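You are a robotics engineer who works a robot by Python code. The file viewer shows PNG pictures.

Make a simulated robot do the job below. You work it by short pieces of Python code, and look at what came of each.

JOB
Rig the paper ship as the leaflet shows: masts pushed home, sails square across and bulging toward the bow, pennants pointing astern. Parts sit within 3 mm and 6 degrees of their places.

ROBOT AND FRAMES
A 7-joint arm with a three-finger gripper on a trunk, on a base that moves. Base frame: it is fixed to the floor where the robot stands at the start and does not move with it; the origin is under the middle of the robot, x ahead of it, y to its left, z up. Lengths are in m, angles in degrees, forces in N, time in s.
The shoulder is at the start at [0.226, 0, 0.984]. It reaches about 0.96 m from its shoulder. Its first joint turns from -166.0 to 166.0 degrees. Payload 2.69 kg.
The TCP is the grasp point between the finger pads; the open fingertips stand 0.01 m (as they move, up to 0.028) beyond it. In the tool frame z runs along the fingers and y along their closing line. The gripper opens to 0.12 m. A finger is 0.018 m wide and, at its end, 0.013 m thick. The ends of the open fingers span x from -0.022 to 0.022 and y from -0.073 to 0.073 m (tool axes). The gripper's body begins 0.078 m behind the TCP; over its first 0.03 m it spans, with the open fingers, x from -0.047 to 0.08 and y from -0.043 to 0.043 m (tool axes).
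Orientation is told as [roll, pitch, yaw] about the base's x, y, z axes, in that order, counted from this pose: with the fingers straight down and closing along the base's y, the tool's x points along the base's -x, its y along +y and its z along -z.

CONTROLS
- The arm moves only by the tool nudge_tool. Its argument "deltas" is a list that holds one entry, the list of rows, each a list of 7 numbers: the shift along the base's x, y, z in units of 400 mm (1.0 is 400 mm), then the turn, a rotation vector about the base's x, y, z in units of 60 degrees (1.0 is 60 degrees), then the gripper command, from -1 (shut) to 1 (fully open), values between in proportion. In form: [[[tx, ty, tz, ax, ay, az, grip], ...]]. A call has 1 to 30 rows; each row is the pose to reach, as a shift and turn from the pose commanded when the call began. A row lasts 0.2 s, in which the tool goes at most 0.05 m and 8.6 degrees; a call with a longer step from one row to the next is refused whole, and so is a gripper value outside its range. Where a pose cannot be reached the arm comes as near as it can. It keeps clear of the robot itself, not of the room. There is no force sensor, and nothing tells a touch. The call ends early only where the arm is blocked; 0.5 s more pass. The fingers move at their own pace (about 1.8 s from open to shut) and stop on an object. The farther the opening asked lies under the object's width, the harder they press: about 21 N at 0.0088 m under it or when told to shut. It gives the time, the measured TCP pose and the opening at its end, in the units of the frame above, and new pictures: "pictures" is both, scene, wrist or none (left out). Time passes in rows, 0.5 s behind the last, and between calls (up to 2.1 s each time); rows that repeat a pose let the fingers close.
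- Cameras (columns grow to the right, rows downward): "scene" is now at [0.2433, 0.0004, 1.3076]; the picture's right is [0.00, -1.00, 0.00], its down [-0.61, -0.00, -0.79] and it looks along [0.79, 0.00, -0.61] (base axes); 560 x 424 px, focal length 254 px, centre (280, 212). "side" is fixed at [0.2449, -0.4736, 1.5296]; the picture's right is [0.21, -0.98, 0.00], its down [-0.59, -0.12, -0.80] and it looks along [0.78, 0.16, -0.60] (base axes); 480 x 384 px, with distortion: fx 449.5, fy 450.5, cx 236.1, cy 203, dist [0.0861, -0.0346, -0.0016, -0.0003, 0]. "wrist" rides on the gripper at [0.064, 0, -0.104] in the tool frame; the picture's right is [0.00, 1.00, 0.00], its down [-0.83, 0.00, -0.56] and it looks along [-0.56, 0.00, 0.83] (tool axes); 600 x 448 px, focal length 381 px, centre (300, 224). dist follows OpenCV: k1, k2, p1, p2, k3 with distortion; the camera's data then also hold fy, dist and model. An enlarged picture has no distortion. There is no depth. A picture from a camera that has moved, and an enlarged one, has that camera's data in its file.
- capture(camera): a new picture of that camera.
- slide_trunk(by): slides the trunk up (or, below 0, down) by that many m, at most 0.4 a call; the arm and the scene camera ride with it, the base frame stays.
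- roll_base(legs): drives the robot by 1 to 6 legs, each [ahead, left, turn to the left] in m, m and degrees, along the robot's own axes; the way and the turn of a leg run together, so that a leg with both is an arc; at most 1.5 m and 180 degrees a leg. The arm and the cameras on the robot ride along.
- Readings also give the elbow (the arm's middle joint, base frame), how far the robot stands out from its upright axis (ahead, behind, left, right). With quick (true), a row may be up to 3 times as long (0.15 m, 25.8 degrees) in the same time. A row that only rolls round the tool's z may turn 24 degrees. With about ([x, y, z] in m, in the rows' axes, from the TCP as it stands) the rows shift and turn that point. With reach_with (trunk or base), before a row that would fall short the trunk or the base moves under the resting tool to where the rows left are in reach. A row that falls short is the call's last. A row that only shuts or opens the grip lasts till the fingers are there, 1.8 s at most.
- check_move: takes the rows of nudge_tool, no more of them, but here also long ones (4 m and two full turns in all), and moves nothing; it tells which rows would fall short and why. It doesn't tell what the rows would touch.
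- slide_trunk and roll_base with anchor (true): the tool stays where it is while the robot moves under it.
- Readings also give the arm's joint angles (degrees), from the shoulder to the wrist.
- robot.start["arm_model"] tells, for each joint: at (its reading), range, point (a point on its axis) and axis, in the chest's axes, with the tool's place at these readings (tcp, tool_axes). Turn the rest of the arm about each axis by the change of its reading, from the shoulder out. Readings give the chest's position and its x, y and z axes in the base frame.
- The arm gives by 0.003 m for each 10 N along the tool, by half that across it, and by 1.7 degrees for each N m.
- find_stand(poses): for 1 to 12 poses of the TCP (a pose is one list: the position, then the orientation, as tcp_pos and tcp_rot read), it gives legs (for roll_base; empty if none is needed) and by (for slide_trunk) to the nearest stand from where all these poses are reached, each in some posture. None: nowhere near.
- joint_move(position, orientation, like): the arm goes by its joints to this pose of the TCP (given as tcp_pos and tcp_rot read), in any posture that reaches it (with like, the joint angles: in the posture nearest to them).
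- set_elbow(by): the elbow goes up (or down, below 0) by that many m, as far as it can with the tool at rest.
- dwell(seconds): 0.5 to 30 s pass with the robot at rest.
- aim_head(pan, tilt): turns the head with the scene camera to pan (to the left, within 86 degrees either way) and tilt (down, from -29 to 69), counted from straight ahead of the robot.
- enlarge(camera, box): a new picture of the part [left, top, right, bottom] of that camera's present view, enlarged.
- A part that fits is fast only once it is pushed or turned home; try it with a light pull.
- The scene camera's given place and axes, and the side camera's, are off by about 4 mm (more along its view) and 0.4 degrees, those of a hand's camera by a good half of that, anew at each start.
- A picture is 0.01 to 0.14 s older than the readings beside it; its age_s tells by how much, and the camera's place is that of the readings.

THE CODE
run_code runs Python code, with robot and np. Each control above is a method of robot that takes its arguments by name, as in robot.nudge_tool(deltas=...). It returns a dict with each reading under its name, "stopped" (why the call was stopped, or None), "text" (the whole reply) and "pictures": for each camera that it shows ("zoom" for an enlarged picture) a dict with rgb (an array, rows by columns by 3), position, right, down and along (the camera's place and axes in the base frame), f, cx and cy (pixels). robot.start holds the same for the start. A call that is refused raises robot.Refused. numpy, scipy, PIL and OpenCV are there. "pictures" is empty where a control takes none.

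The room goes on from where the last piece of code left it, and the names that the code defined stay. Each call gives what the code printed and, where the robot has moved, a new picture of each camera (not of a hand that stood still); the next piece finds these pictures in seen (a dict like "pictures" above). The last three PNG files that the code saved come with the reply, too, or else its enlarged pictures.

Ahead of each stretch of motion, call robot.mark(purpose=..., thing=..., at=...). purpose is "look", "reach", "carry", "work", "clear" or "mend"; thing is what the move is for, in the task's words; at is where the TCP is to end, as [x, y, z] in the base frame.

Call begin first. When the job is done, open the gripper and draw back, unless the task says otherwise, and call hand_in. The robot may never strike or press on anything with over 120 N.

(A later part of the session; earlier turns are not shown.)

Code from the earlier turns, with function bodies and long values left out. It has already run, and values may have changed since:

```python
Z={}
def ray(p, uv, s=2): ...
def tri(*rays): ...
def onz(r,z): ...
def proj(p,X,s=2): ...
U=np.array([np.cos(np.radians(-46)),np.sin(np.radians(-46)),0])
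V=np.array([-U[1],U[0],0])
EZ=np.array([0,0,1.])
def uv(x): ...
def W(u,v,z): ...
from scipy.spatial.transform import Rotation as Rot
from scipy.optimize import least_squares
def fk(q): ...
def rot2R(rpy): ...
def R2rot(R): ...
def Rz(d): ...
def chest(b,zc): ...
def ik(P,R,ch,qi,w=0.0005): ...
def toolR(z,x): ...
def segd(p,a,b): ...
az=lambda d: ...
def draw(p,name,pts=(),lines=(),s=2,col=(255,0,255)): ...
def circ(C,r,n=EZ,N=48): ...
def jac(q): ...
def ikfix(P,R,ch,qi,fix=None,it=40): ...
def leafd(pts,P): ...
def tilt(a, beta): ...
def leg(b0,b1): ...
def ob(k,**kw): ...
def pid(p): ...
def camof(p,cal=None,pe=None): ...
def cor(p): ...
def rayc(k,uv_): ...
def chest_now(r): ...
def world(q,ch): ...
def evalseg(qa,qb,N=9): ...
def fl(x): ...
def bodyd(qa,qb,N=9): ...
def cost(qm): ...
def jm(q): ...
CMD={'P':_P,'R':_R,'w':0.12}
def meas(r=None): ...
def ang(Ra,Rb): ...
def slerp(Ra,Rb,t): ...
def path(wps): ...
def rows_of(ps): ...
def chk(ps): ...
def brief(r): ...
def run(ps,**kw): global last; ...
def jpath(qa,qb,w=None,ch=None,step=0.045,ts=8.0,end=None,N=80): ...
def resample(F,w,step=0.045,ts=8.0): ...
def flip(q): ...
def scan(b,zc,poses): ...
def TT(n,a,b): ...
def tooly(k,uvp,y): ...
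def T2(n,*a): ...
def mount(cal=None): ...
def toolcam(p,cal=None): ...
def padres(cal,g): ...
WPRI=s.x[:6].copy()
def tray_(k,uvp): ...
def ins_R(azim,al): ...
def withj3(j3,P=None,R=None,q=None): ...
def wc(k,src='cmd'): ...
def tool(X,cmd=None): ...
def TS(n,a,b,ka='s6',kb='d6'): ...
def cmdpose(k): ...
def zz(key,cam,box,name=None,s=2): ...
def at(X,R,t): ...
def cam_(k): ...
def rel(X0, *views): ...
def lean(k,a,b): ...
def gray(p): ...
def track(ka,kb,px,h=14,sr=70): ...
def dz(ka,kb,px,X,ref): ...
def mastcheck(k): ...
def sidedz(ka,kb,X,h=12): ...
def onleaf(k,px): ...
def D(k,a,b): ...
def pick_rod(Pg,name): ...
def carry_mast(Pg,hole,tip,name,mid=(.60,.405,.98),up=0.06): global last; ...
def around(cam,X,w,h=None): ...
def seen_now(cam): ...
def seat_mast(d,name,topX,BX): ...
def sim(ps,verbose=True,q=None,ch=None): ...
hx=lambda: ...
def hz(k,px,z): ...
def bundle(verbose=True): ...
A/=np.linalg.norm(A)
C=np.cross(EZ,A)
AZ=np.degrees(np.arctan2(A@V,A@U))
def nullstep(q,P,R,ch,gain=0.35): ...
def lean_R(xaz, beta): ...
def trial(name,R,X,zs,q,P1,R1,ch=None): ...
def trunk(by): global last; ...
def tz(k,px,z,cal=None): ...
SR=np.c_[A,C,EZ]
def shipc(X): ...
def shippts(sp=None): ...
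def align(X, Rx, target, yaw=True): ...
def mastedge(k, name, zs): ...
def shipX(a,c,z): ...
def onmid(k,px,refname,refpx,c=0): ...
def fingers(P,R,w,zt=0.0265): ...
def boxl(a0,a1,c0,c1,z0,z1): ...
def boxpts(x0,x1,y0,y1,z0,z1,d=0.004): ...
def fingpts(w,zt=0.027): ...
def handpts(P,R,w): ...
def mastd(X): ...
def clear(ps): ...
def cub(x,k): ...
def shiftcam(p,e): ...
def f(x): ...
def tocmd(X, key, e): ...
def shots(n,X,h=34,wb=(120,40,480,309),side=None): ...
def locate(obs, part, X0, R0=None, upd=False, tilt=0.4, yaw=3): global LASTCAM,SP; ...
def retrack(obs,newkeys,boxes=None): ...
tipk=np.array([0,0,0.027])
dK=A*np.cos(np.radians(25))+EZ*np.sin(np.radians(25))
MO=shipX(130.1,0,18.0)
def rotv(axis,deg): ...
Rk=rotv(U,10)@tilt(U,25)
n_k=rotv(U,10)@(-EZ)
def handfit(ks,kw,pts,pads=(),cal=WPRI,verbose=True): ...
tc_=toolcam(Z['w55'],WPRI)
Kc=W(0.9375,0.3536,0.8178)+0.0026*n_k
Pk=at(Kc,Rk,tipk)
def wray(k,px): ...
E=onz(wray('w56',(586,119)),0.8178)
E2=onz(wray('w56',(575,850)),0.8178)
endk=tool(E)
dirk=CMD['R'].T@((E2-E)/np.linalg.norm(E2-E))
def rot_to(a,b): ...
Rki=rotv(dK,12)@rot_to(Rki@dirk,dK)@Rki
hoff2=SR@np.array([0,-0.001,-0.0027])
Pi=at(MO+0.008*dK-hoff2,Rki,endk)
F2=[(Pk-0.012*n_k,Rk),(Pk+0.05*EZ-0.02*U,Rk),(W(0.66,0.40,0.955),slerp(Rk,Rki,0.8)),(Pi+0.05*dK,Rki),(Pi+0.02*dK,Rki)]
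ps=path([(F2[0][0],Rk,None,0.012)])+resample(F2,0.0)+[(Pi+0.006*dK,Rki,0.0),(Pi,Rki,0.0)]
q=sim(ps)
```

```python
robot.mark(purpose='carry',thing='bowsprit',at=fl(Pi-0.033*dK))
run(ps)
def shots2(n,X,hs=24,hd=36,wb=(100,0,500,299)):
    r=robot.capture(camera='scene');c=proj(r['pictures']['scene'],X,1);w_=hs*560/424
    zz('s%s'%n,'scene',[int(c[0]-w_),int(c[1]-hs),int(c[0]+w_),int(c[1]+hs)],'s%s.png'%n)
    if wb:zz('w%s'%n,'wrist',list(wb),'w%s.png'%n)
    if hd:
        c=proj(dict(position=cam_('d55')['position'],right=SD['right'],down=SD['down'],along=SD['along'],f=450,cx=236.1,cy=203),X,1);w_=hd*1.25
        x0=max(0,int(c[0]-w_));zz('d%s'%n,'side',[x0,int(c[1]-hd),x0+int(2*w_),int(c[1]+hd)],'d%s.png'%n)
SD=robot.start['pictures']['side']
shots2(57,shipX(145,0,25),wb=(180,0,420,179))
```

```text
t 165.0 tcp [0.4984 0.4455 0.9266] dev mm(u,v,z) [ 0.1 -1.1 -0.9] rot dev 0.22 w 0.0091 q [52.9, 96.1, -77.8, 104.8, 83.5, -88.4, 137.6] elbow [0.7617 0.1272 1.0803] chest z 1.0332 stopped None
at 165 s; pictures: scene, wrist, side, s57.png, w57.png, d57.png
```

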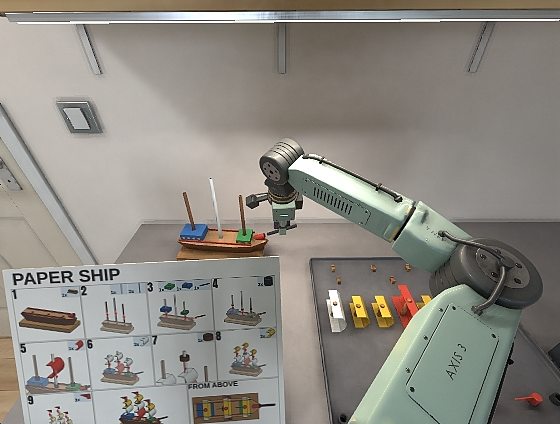

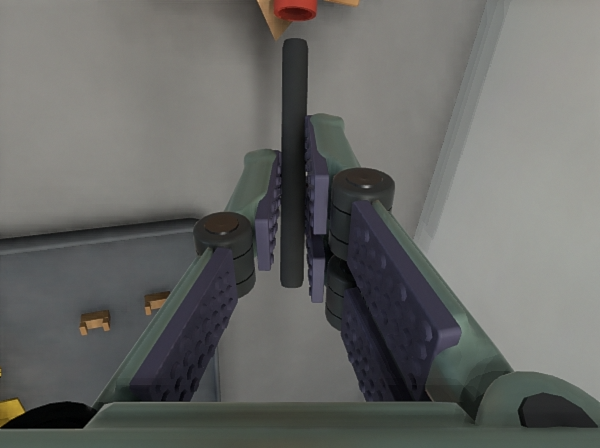

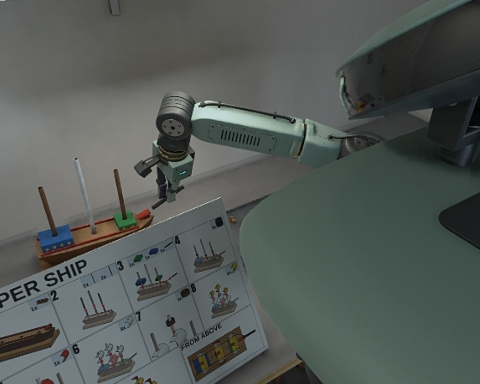

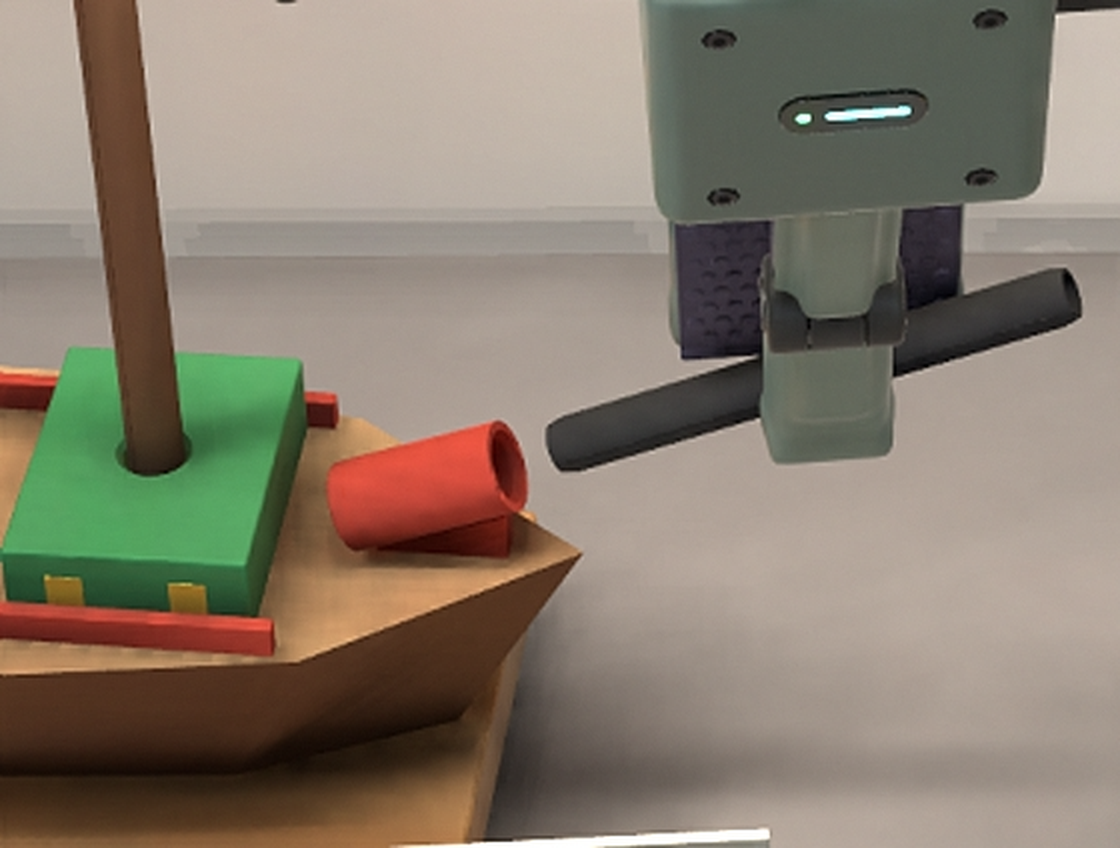

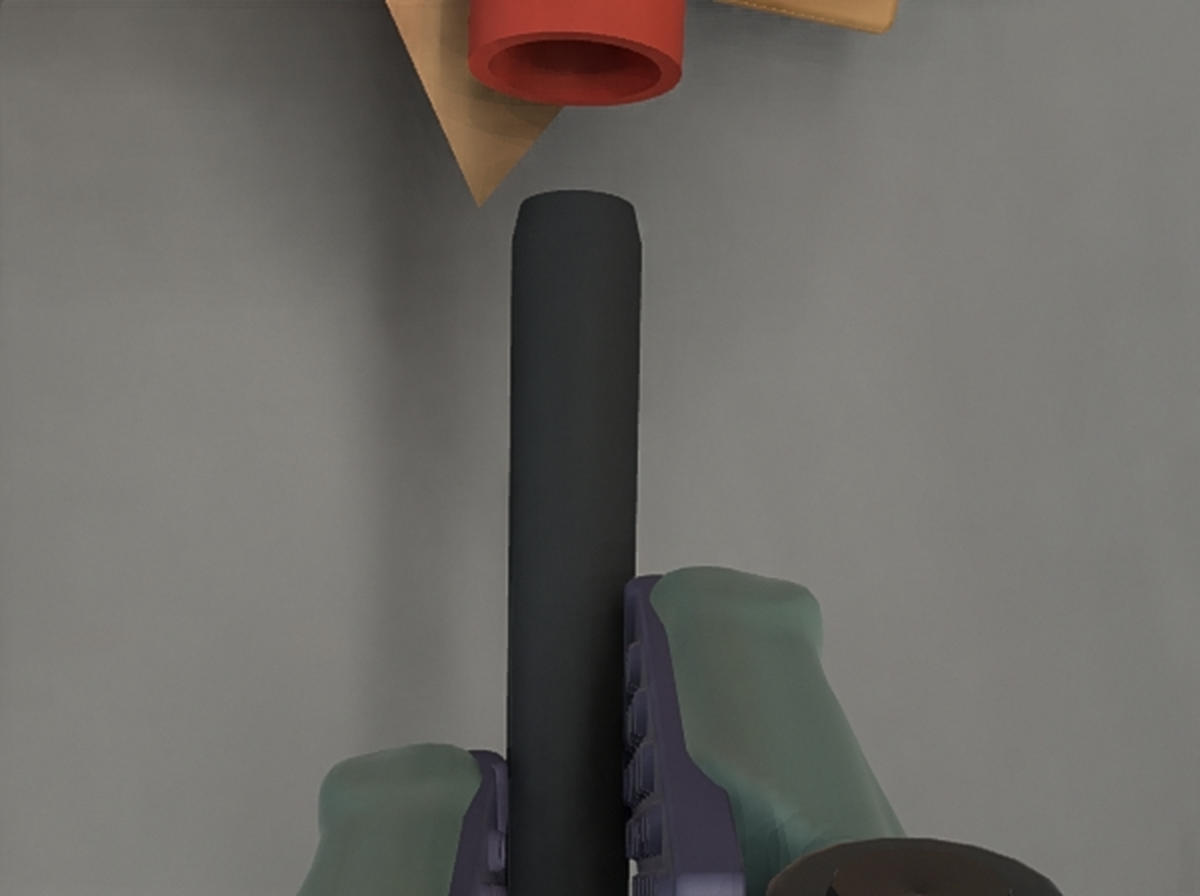

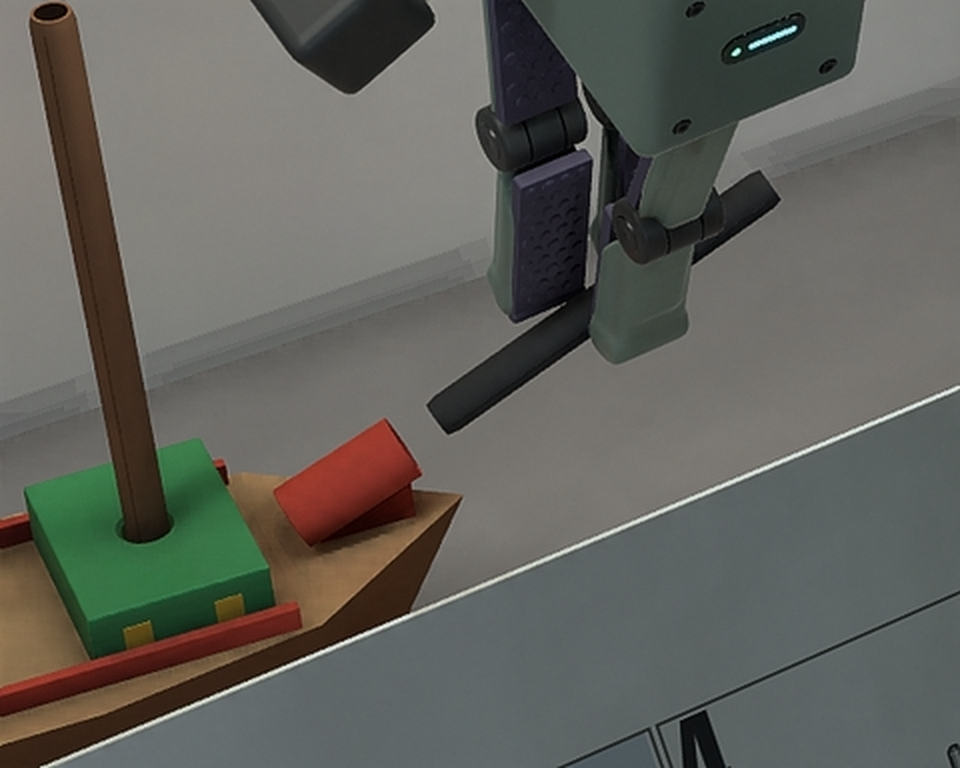

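```python
d=rel(MO,('s57',(508,467),(560,446),2),('w57',(576,69),(577,206),3),('d57',(404,446),(439,419),1.5))
nK=np.cross(dK,C);nK*=np.sign(nK[2]);print('tip along, c, normal mm',np.round(np.array([d@dK,d@C,d@nK])*1000,2))
def dirfit(X0,L,views,side=None):
    # direction (pitch, yaw) of a segment from picture directions
    def f(x):
        dd=rotv(EZ,x[1])@(A*np.cos(np.radians(x[0]))+EZ*np.sin(np.radians(x[0])));r=[]
        for k,a,b,sg in views:
            v=proj(cam_(k),X0+L*dd)-proj(cam_(k),X0);w_=np.array(b,float)-a
            r.append(np.degrees(np.arctan2(v[0]*w_[1]-v[1]*w_[0],v@w_))/sg)
        if side is not None:r.append(x[1]/side)
        return r
    s=least_squares(f,[25,0]);print('pitch, yaw',np.round(s.x,2),np.round(s.fun,1));return s.x
dirfit(MO,-0.028,[('d57',(404,446),(293.5,519),0.5),('s57',(508,467),(344,506),0.7)],side=0.05)
dirfit(MO+d,0.09,[('d57',(439,419),(770,186),0.2),('s57',(560,446),(1070,293),0.2),('w57',(577,206),(566.5,890),0.3)])
draw(cam_('d57'),'a.png',lines=[[MO+t*dK+s_*0.0073*np.cross(dK,(MO-cam_('d57')['position']))/np.linalg.norm(np.cross(dK,(MO-cam_('d57')['position']))) for t in (-0.029,0,0.1)] for s_ in (-1,0,1)])
```

```text
rel mm (u,v,z) [ 8.34 -0.92  4.89] res [-0.9  0.8  0.1  0.8 -0.5 -0.4] sd [0.16 0.33 0.46]
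tip along, c, normal mm [ 9.67 -0.09  0.88]
pitch, yaw [22.22  0.  ] [-1.   1.2  0. ]
pitch, yaw [25.12 -0.14] [-0.1  0.1  0. ]
at 165 s; pictures: a.png
```

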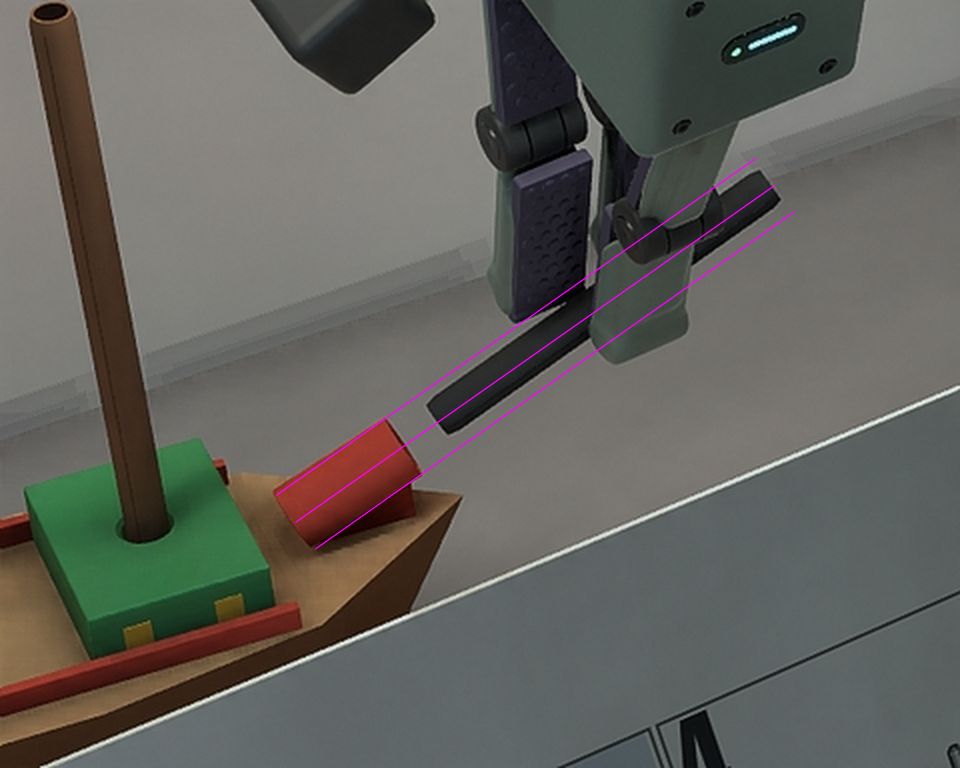

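```python
from scipy.ndimage import map_coordinates as mc
def edgefit(k,a,b,chan=lambda im:im[...,0]-im[...,1],h=7,n=25):
    im=chan(Z[k]['rgb'].astype(np.float32));a,b=np.array(a,float),np.array(b,float);t=(b-a)/np.linalg.norm(b-a);nn=np.array([-t[1],t[0]]);s=np.arange(-h,h,0.1);out=[]
    for u_ in np.linspace(0,1,n):
        p=(a+(b-a)*u_+s[:,None]*nn)/2;g=np.abs(np.gradient(mc(im,[p[:,1]-.5,p[:,0]-.5],order=1)));g=np.maximum(g-0.4*g.max(),0);out.append(a+(b-a)*u_+(g@s/g.sum())*nn)
    return np.array(out)
def cylfit(edges,x0):
    def f(x):
        dd=A*np.cos(np.radians(x[0]))+EZ*np.sin(np.radians(x[0]));r=[]
        for j,(k,pts) in enumerate(edges):
            M=MO+x[2+['d57','s57'].index(k)]*nK/1000
            for p in pts:
                o,d_=ray(cam_(k),p);n_=np.cross(dd,d_);r.append(abs((M-o)@n_)/np.linalg.norm(n_)*1000-x[1])
        return r
    s=least_squares(f,x0,loss='soft_l1',f_scale=0.1);print(np.round(s.x,2),np.std(s.fun))
e1=('d57',edgefit('d57',(290,482),(378,424)));e2=('s57',edgefit('s57',(350,460),(480,425)));e3=('d57',edgefit('d57',(320,542),(345,526),n=8))
cylfit([e1,e3],[24,7.3,0,0]);cylfit([e2],[24,7.3,0,0]);cylfit([e1,e2,e3],[24,7.3,0,0])
```

```text
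[22.06  7.43  0.13  0.  ] 0.03899141385201823
[22.39  0.04  0.    9.15] 0.026235827903983572
[22.26  7.42  0.19 -0.04] 0.04578572593742943
at 165 s; pictures: none, as the robot has not moved
```

```python
dK=A*np.cos(np.radians(22.1))+EZ*np.sin(np.radians(22.1));nK=np.cross(dK,C);nK*=np.sign(nK[2])
tipnow=CMD['P']+CMD['R']@endk;M0=tipnow-d   # the mouth in the commanded frame
dR=rotv(EZ,0.14)@rotv(C,3.0);Rki=dR@CMD['R'];print(np.degrees(np.arcsin((Rki@dirk)[2])))
PK=lambda s:at(M0+s/1000*dK,Rki,endk)
robot.mark(purpose='work',thing='bowsprit',at=fl(PK(-25)))
run(path([(PK(4),Rki,None,0.004),(PK(2),None,None,0.003)]))
shots2(58,shipX(145,0,25),wb=(180,0,420,179))
```

```text
22.000000000000007
t 165.9 tcp [0.4938 0.4466 0.9198] dev mm(u,v,z) [-0.2 -0.6 -1.2] rot dev 0.35 w 0.0091 q [53.3, 94.3, -77.4, 104.9, 83.6, -87.0, 137.6] elbow [0.7615 0.1293 1.0678] chest z 1.0332 stopped None
at 166 s; pictures: scene, wrist, side, s58.png, w58.png, d58.png
```

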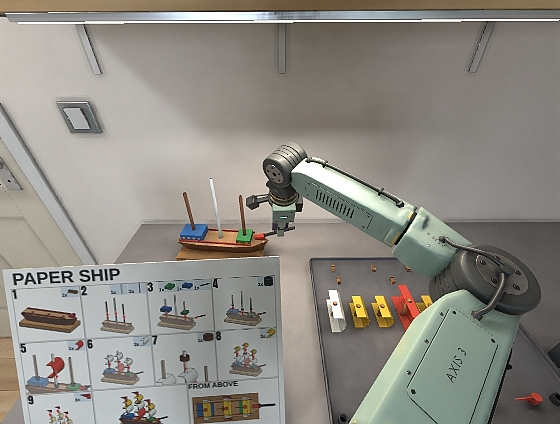

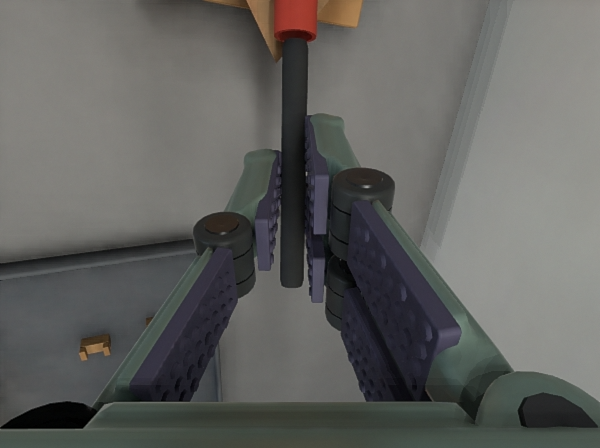

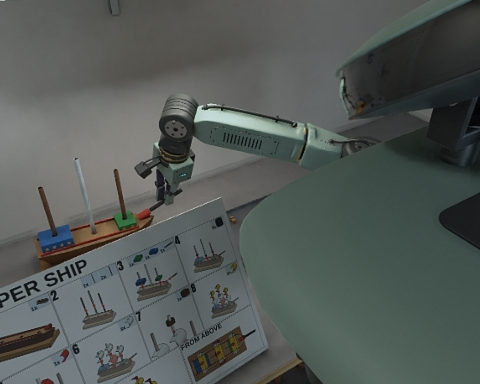

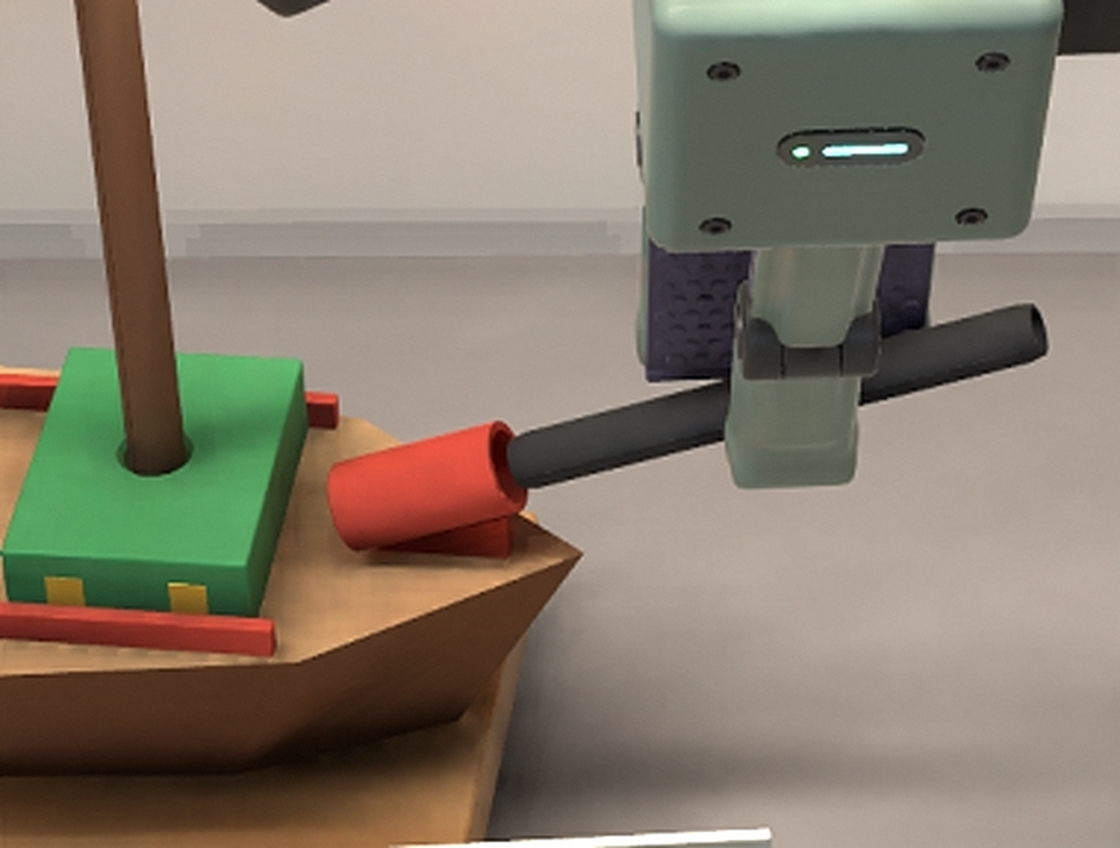

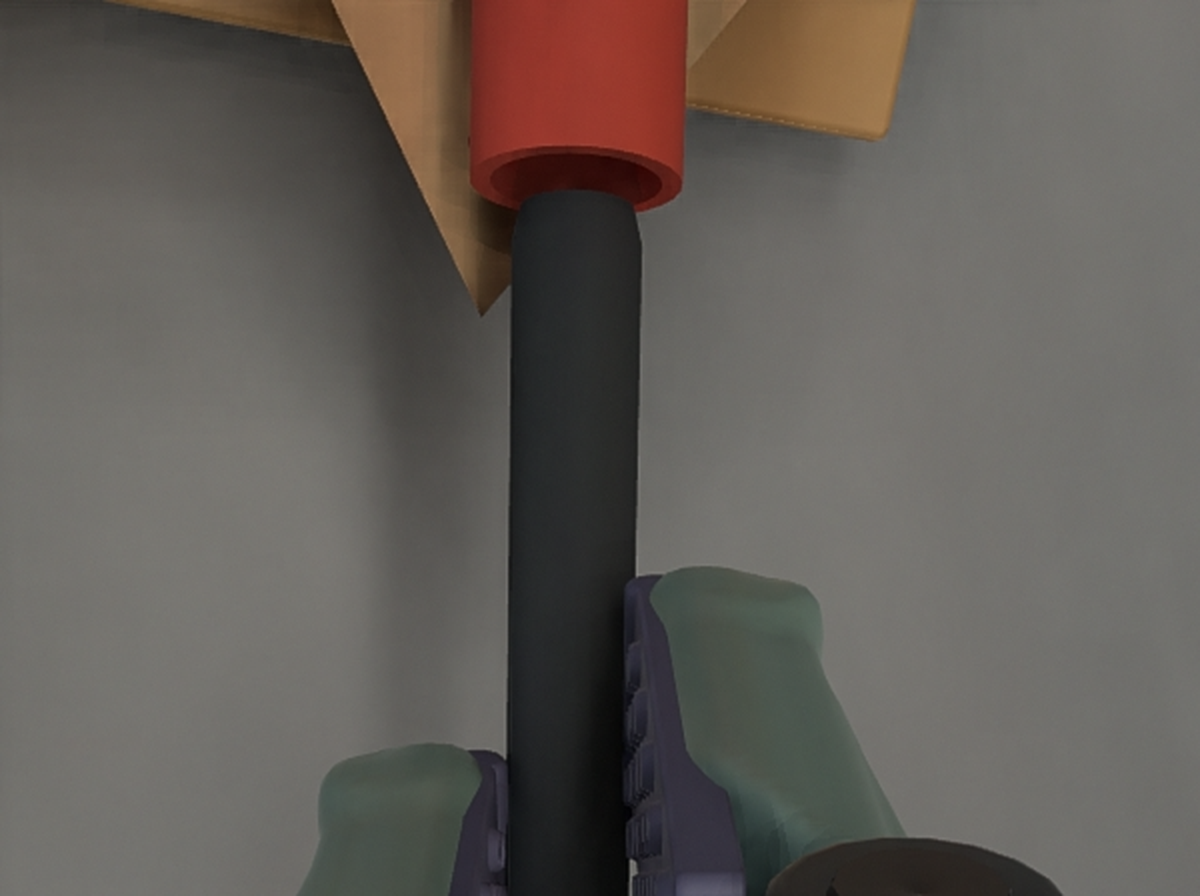

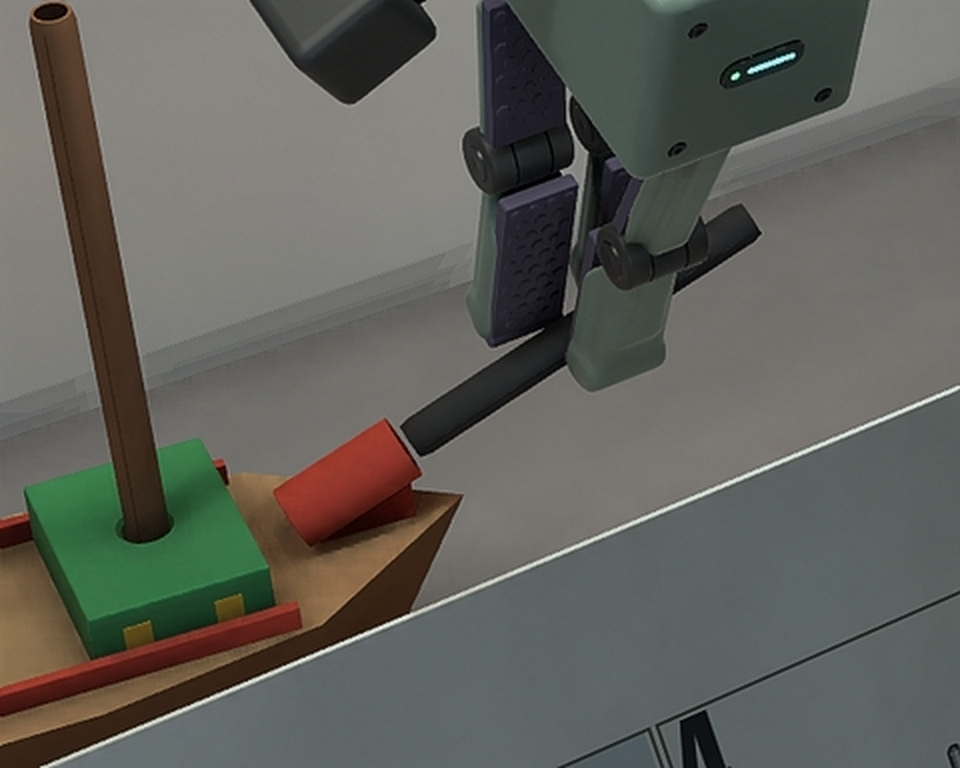

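```python
run(path([(PK(-4),None,None,0.003),(PK(-20),None,None,0.0054),(PK(-24),None,None,0.002)]))
shots2(59,shipX(145,0,25),wb=None)
def tr(ka,kb,**pts):
    print({n:(np.round(track(ka,kb,p,h=10)[0],1).tolist()) for n,p in pts.items()})
tr('d58','d59',bow=(455,497),cabin=(30,492),rodend=(752,219),knuckle=(615,257),mast=(50,14))
c=cam_('d58');print('px per mm along', proj(c,MO+0.066*dK)-proj(c,MO+0.067*dK))
```

```text
t 167.7 tcp [0.4697 0.4491 0.912 ] dev mm(u,v,z) [-0.4 -0.5  0.7] rot dev 0.31 w 0.0091 q [50.6, 94.2, -78.9, 104.9, 82.4, -86.3, 140.4] elbow [0.7493 0.1394 1.0684] chest z 1.036 stopped None
{'bow': [-0.3, 0.1], 'cabin': [0.0, -0.1], 'rodend': [-96.6, 65.8], 'knuckle': [-102.2, 68.6], 'mast': [0.1, 0.0]}
px per mm along [-3.7929  2.4507]
at 168 s; pictures: scene, wrist, side, s59.png, d59.png
```

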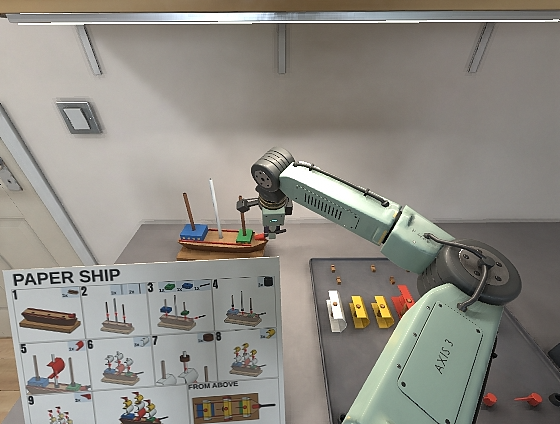

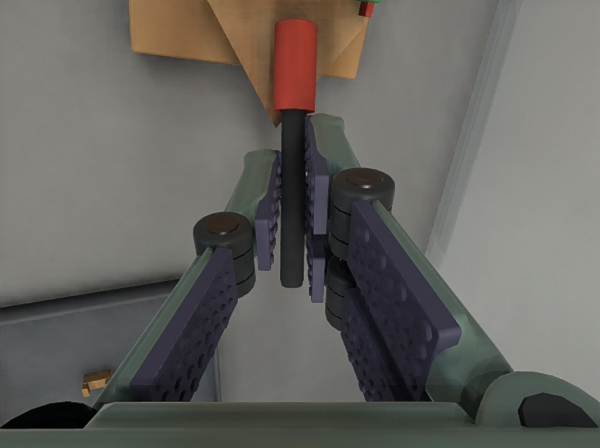

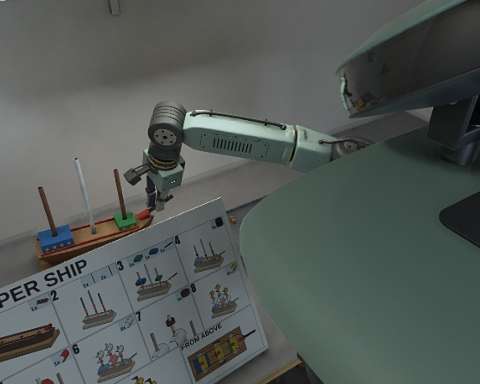

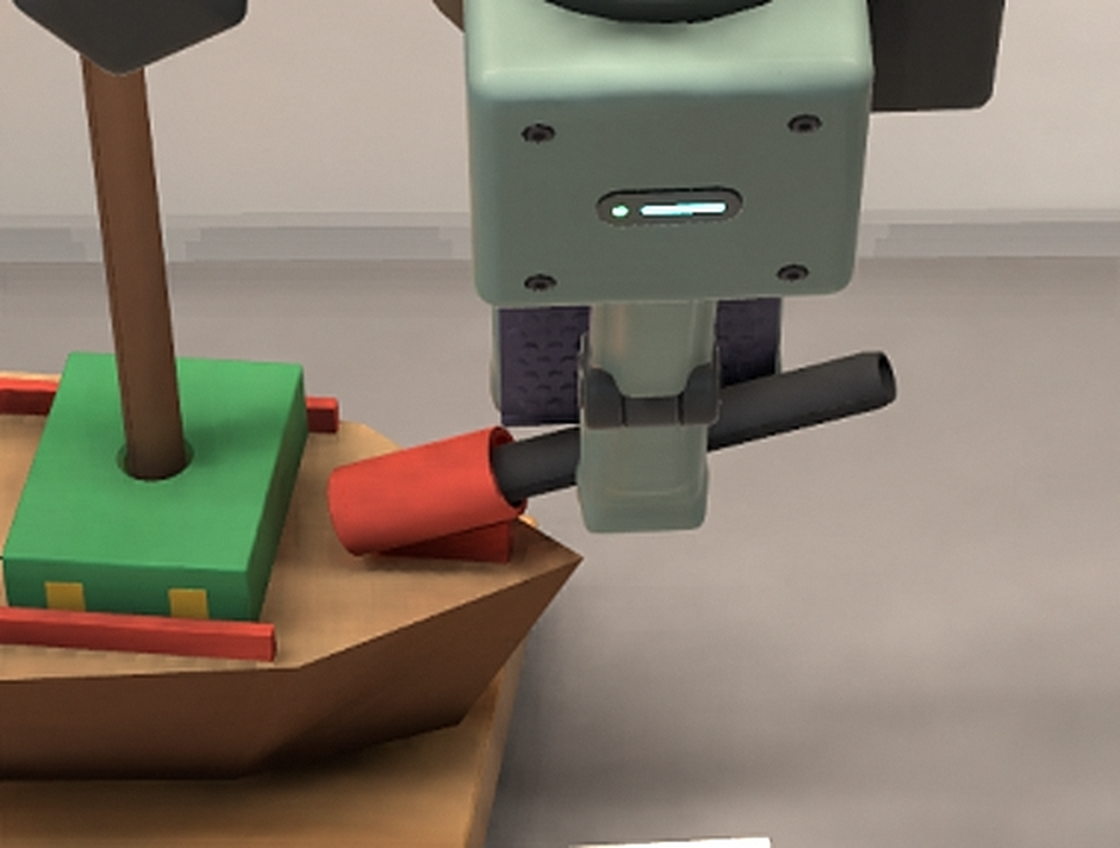

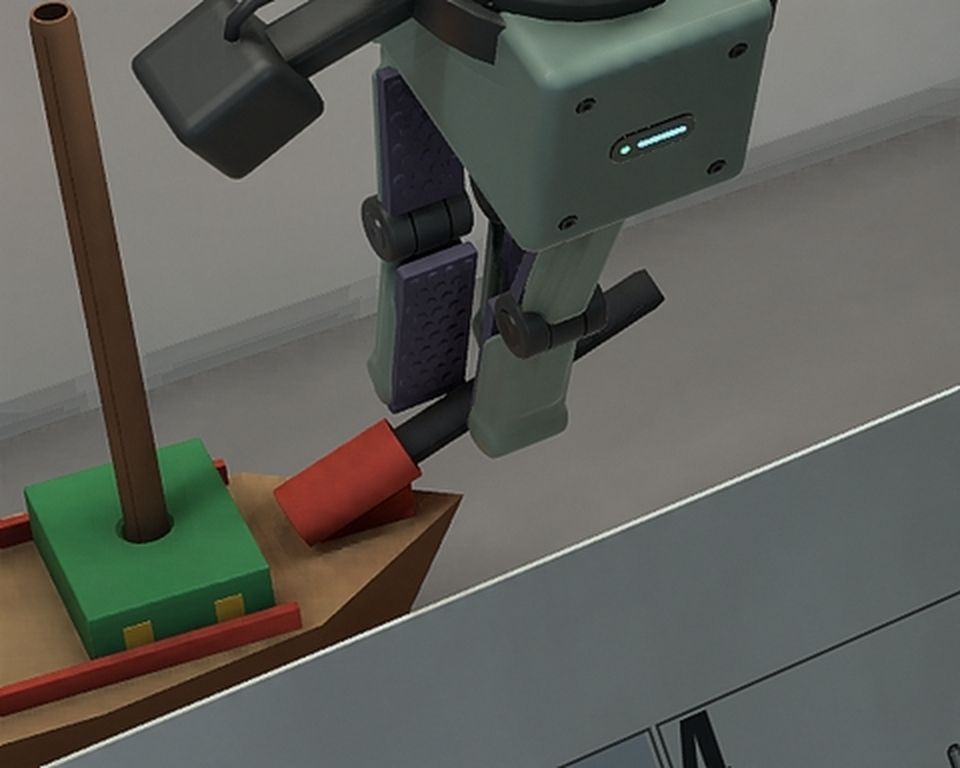

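```python
run(path([(PK(-28.5),None,None,0.0016),(None,None,None)]))
shots2(60,shipX(145,0,25),wb=(180,0,420,179))
tr('d59','d60',bow=(455,497),cabin=(30,492),rodend=(655,285),knuckle=(513,326),mast=(50,14))
```

```text
t 168.6 tcp [0.4674 0.4489 0.9113] dev mm(u,v,z) [ 1.5 -1.1  1.7] rot dev 0.39 w 0.0091 q [50.1, 94.2, -79.0, 104.6, 82.3, -86.5, 140.6] elbow [0.7524 0.1435 1.0667] chest z 1.0361 stopped None
{'bow': [-0.0, 0.0], 'cabin': [-0.0, -0.0], 'rodend': [-8.5, 1.9], 'knuckle': [-9.7, 2.1], 'mast': [0.1, 0.0]}
at 169 s; pictures: scene, wrist, side, s60.png, w60.png, d60.png
```

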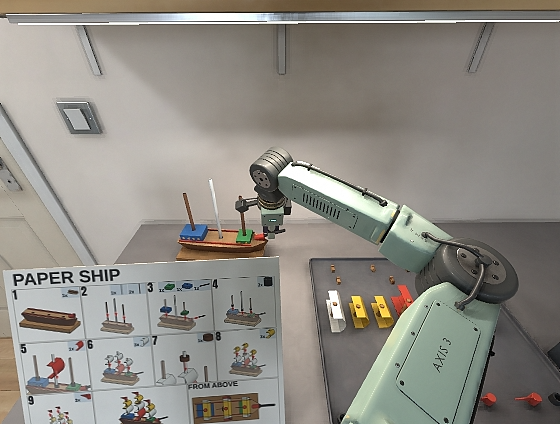

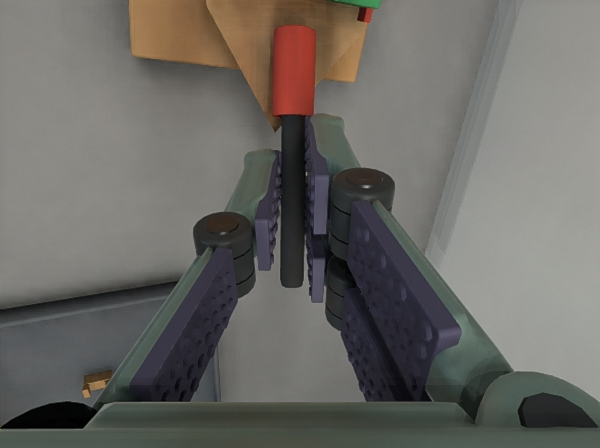

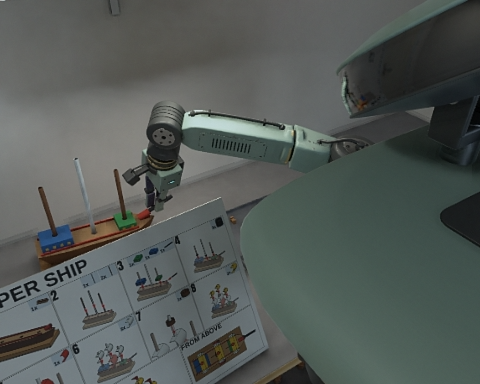

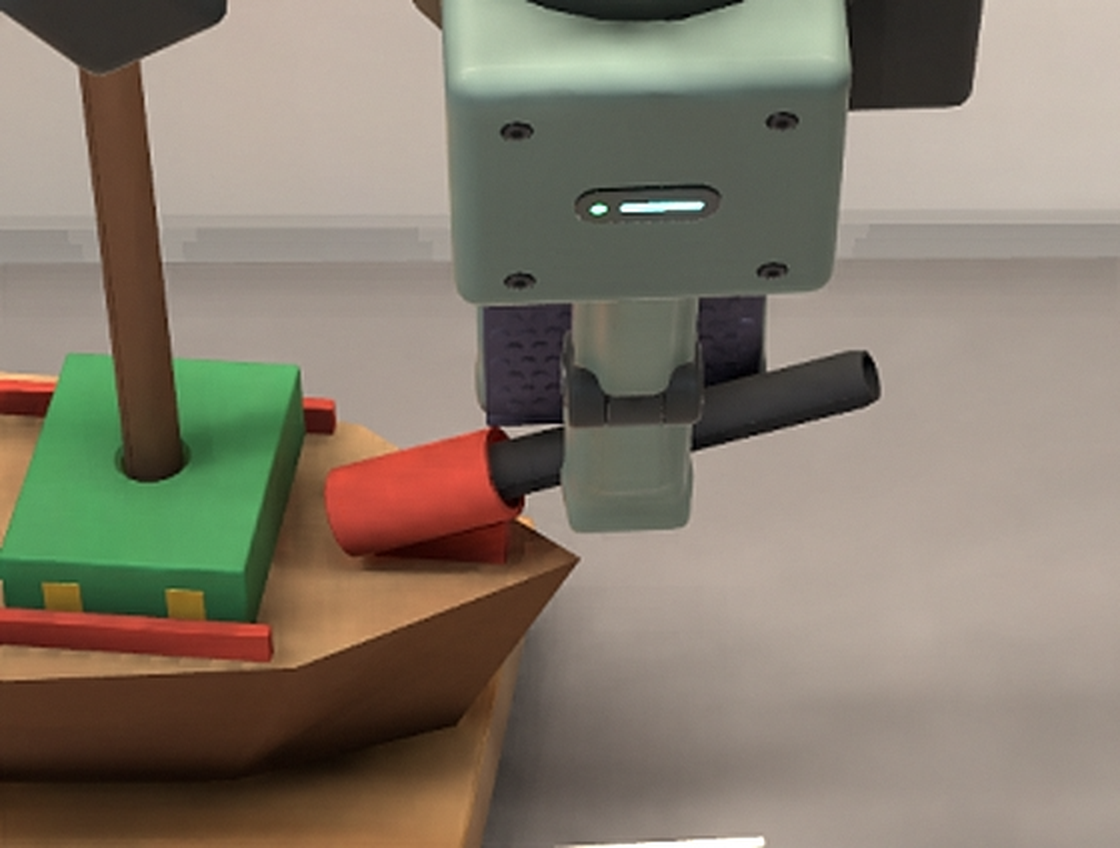

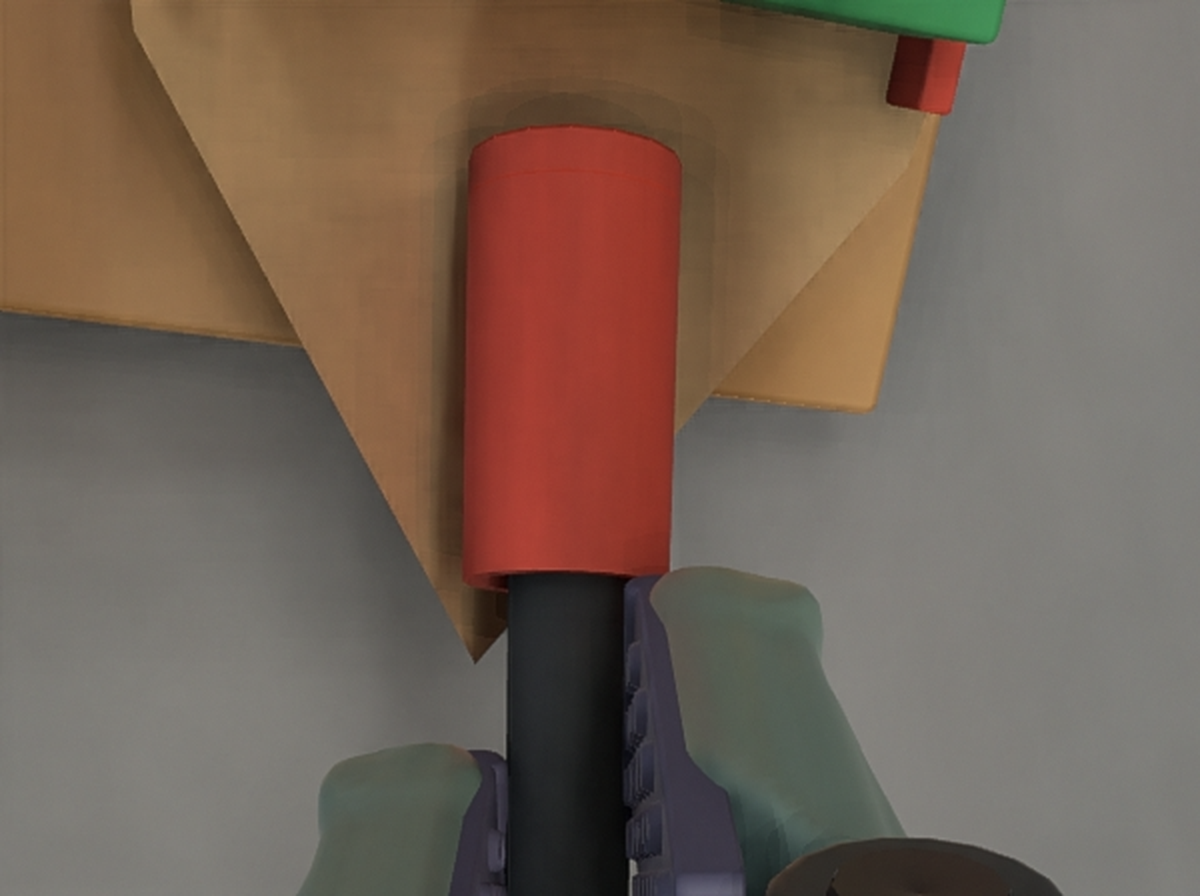

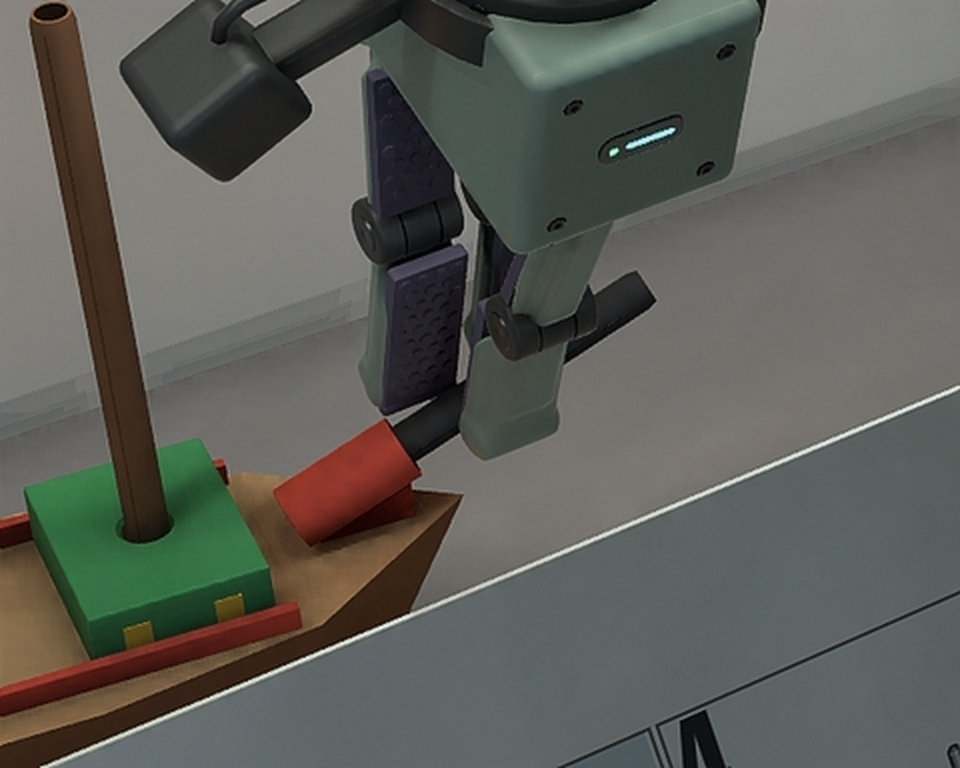

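```python
run(path([(PK(-30.5),None,None,0.002),(None,None,None)]))
shots2(61,shipX(145,0,25),wb=None)
tr('d60','d61',bow=(455,497),rodend=(647,287),knuckle=(503,328))
run(path([(PK(-26.8),None,None,0.002),(None,None,0.0091),(None,None,None),(PK(-23),None,None,0.0013)]))
shots2(62,shipX(145,0,25),wb=None)
tr('d60','d62',bow=(455,497),rodend=(647,287),knuckle=(503,328))
```

```text
t 169.1 tcp [0.4671 0.4486 0.9114] dev mm(u,v,z) [ 3.  -1.6  2.6] rot dev 0.80 w 0.0091 q [50.0, 94.2, -79.1, 104.8, 82.0, -86.6, 141.1] elbow [0.7487 0.1442 1.0688] chest z 1.0356 stopped None
{'bow': [-0.0, 0.0], 'rodend': [-0.2, 0.4], 'knuckle': [-1.2, 1.1]}
t 170.9 tcp [0.47   0.4494 0.9121] dev mm(u,v,z) [-1.  -0.1  0.5] rot dev 0.27 w 0.0095 q [50.8, 93.9, -78.6, 105.2, 82.0, -86.3, 140.6] elbow [0.7534 0.1389 1.0671] chest z 1.0344 stopped None
{'bow': [0.0, -0.0], 'rodend': [19.9, -2.7], 'knuckle': [15.4, -5.5]}
at 171 s; pictures: scene, wrist, side, d61.png, s62.png, d62.png
```

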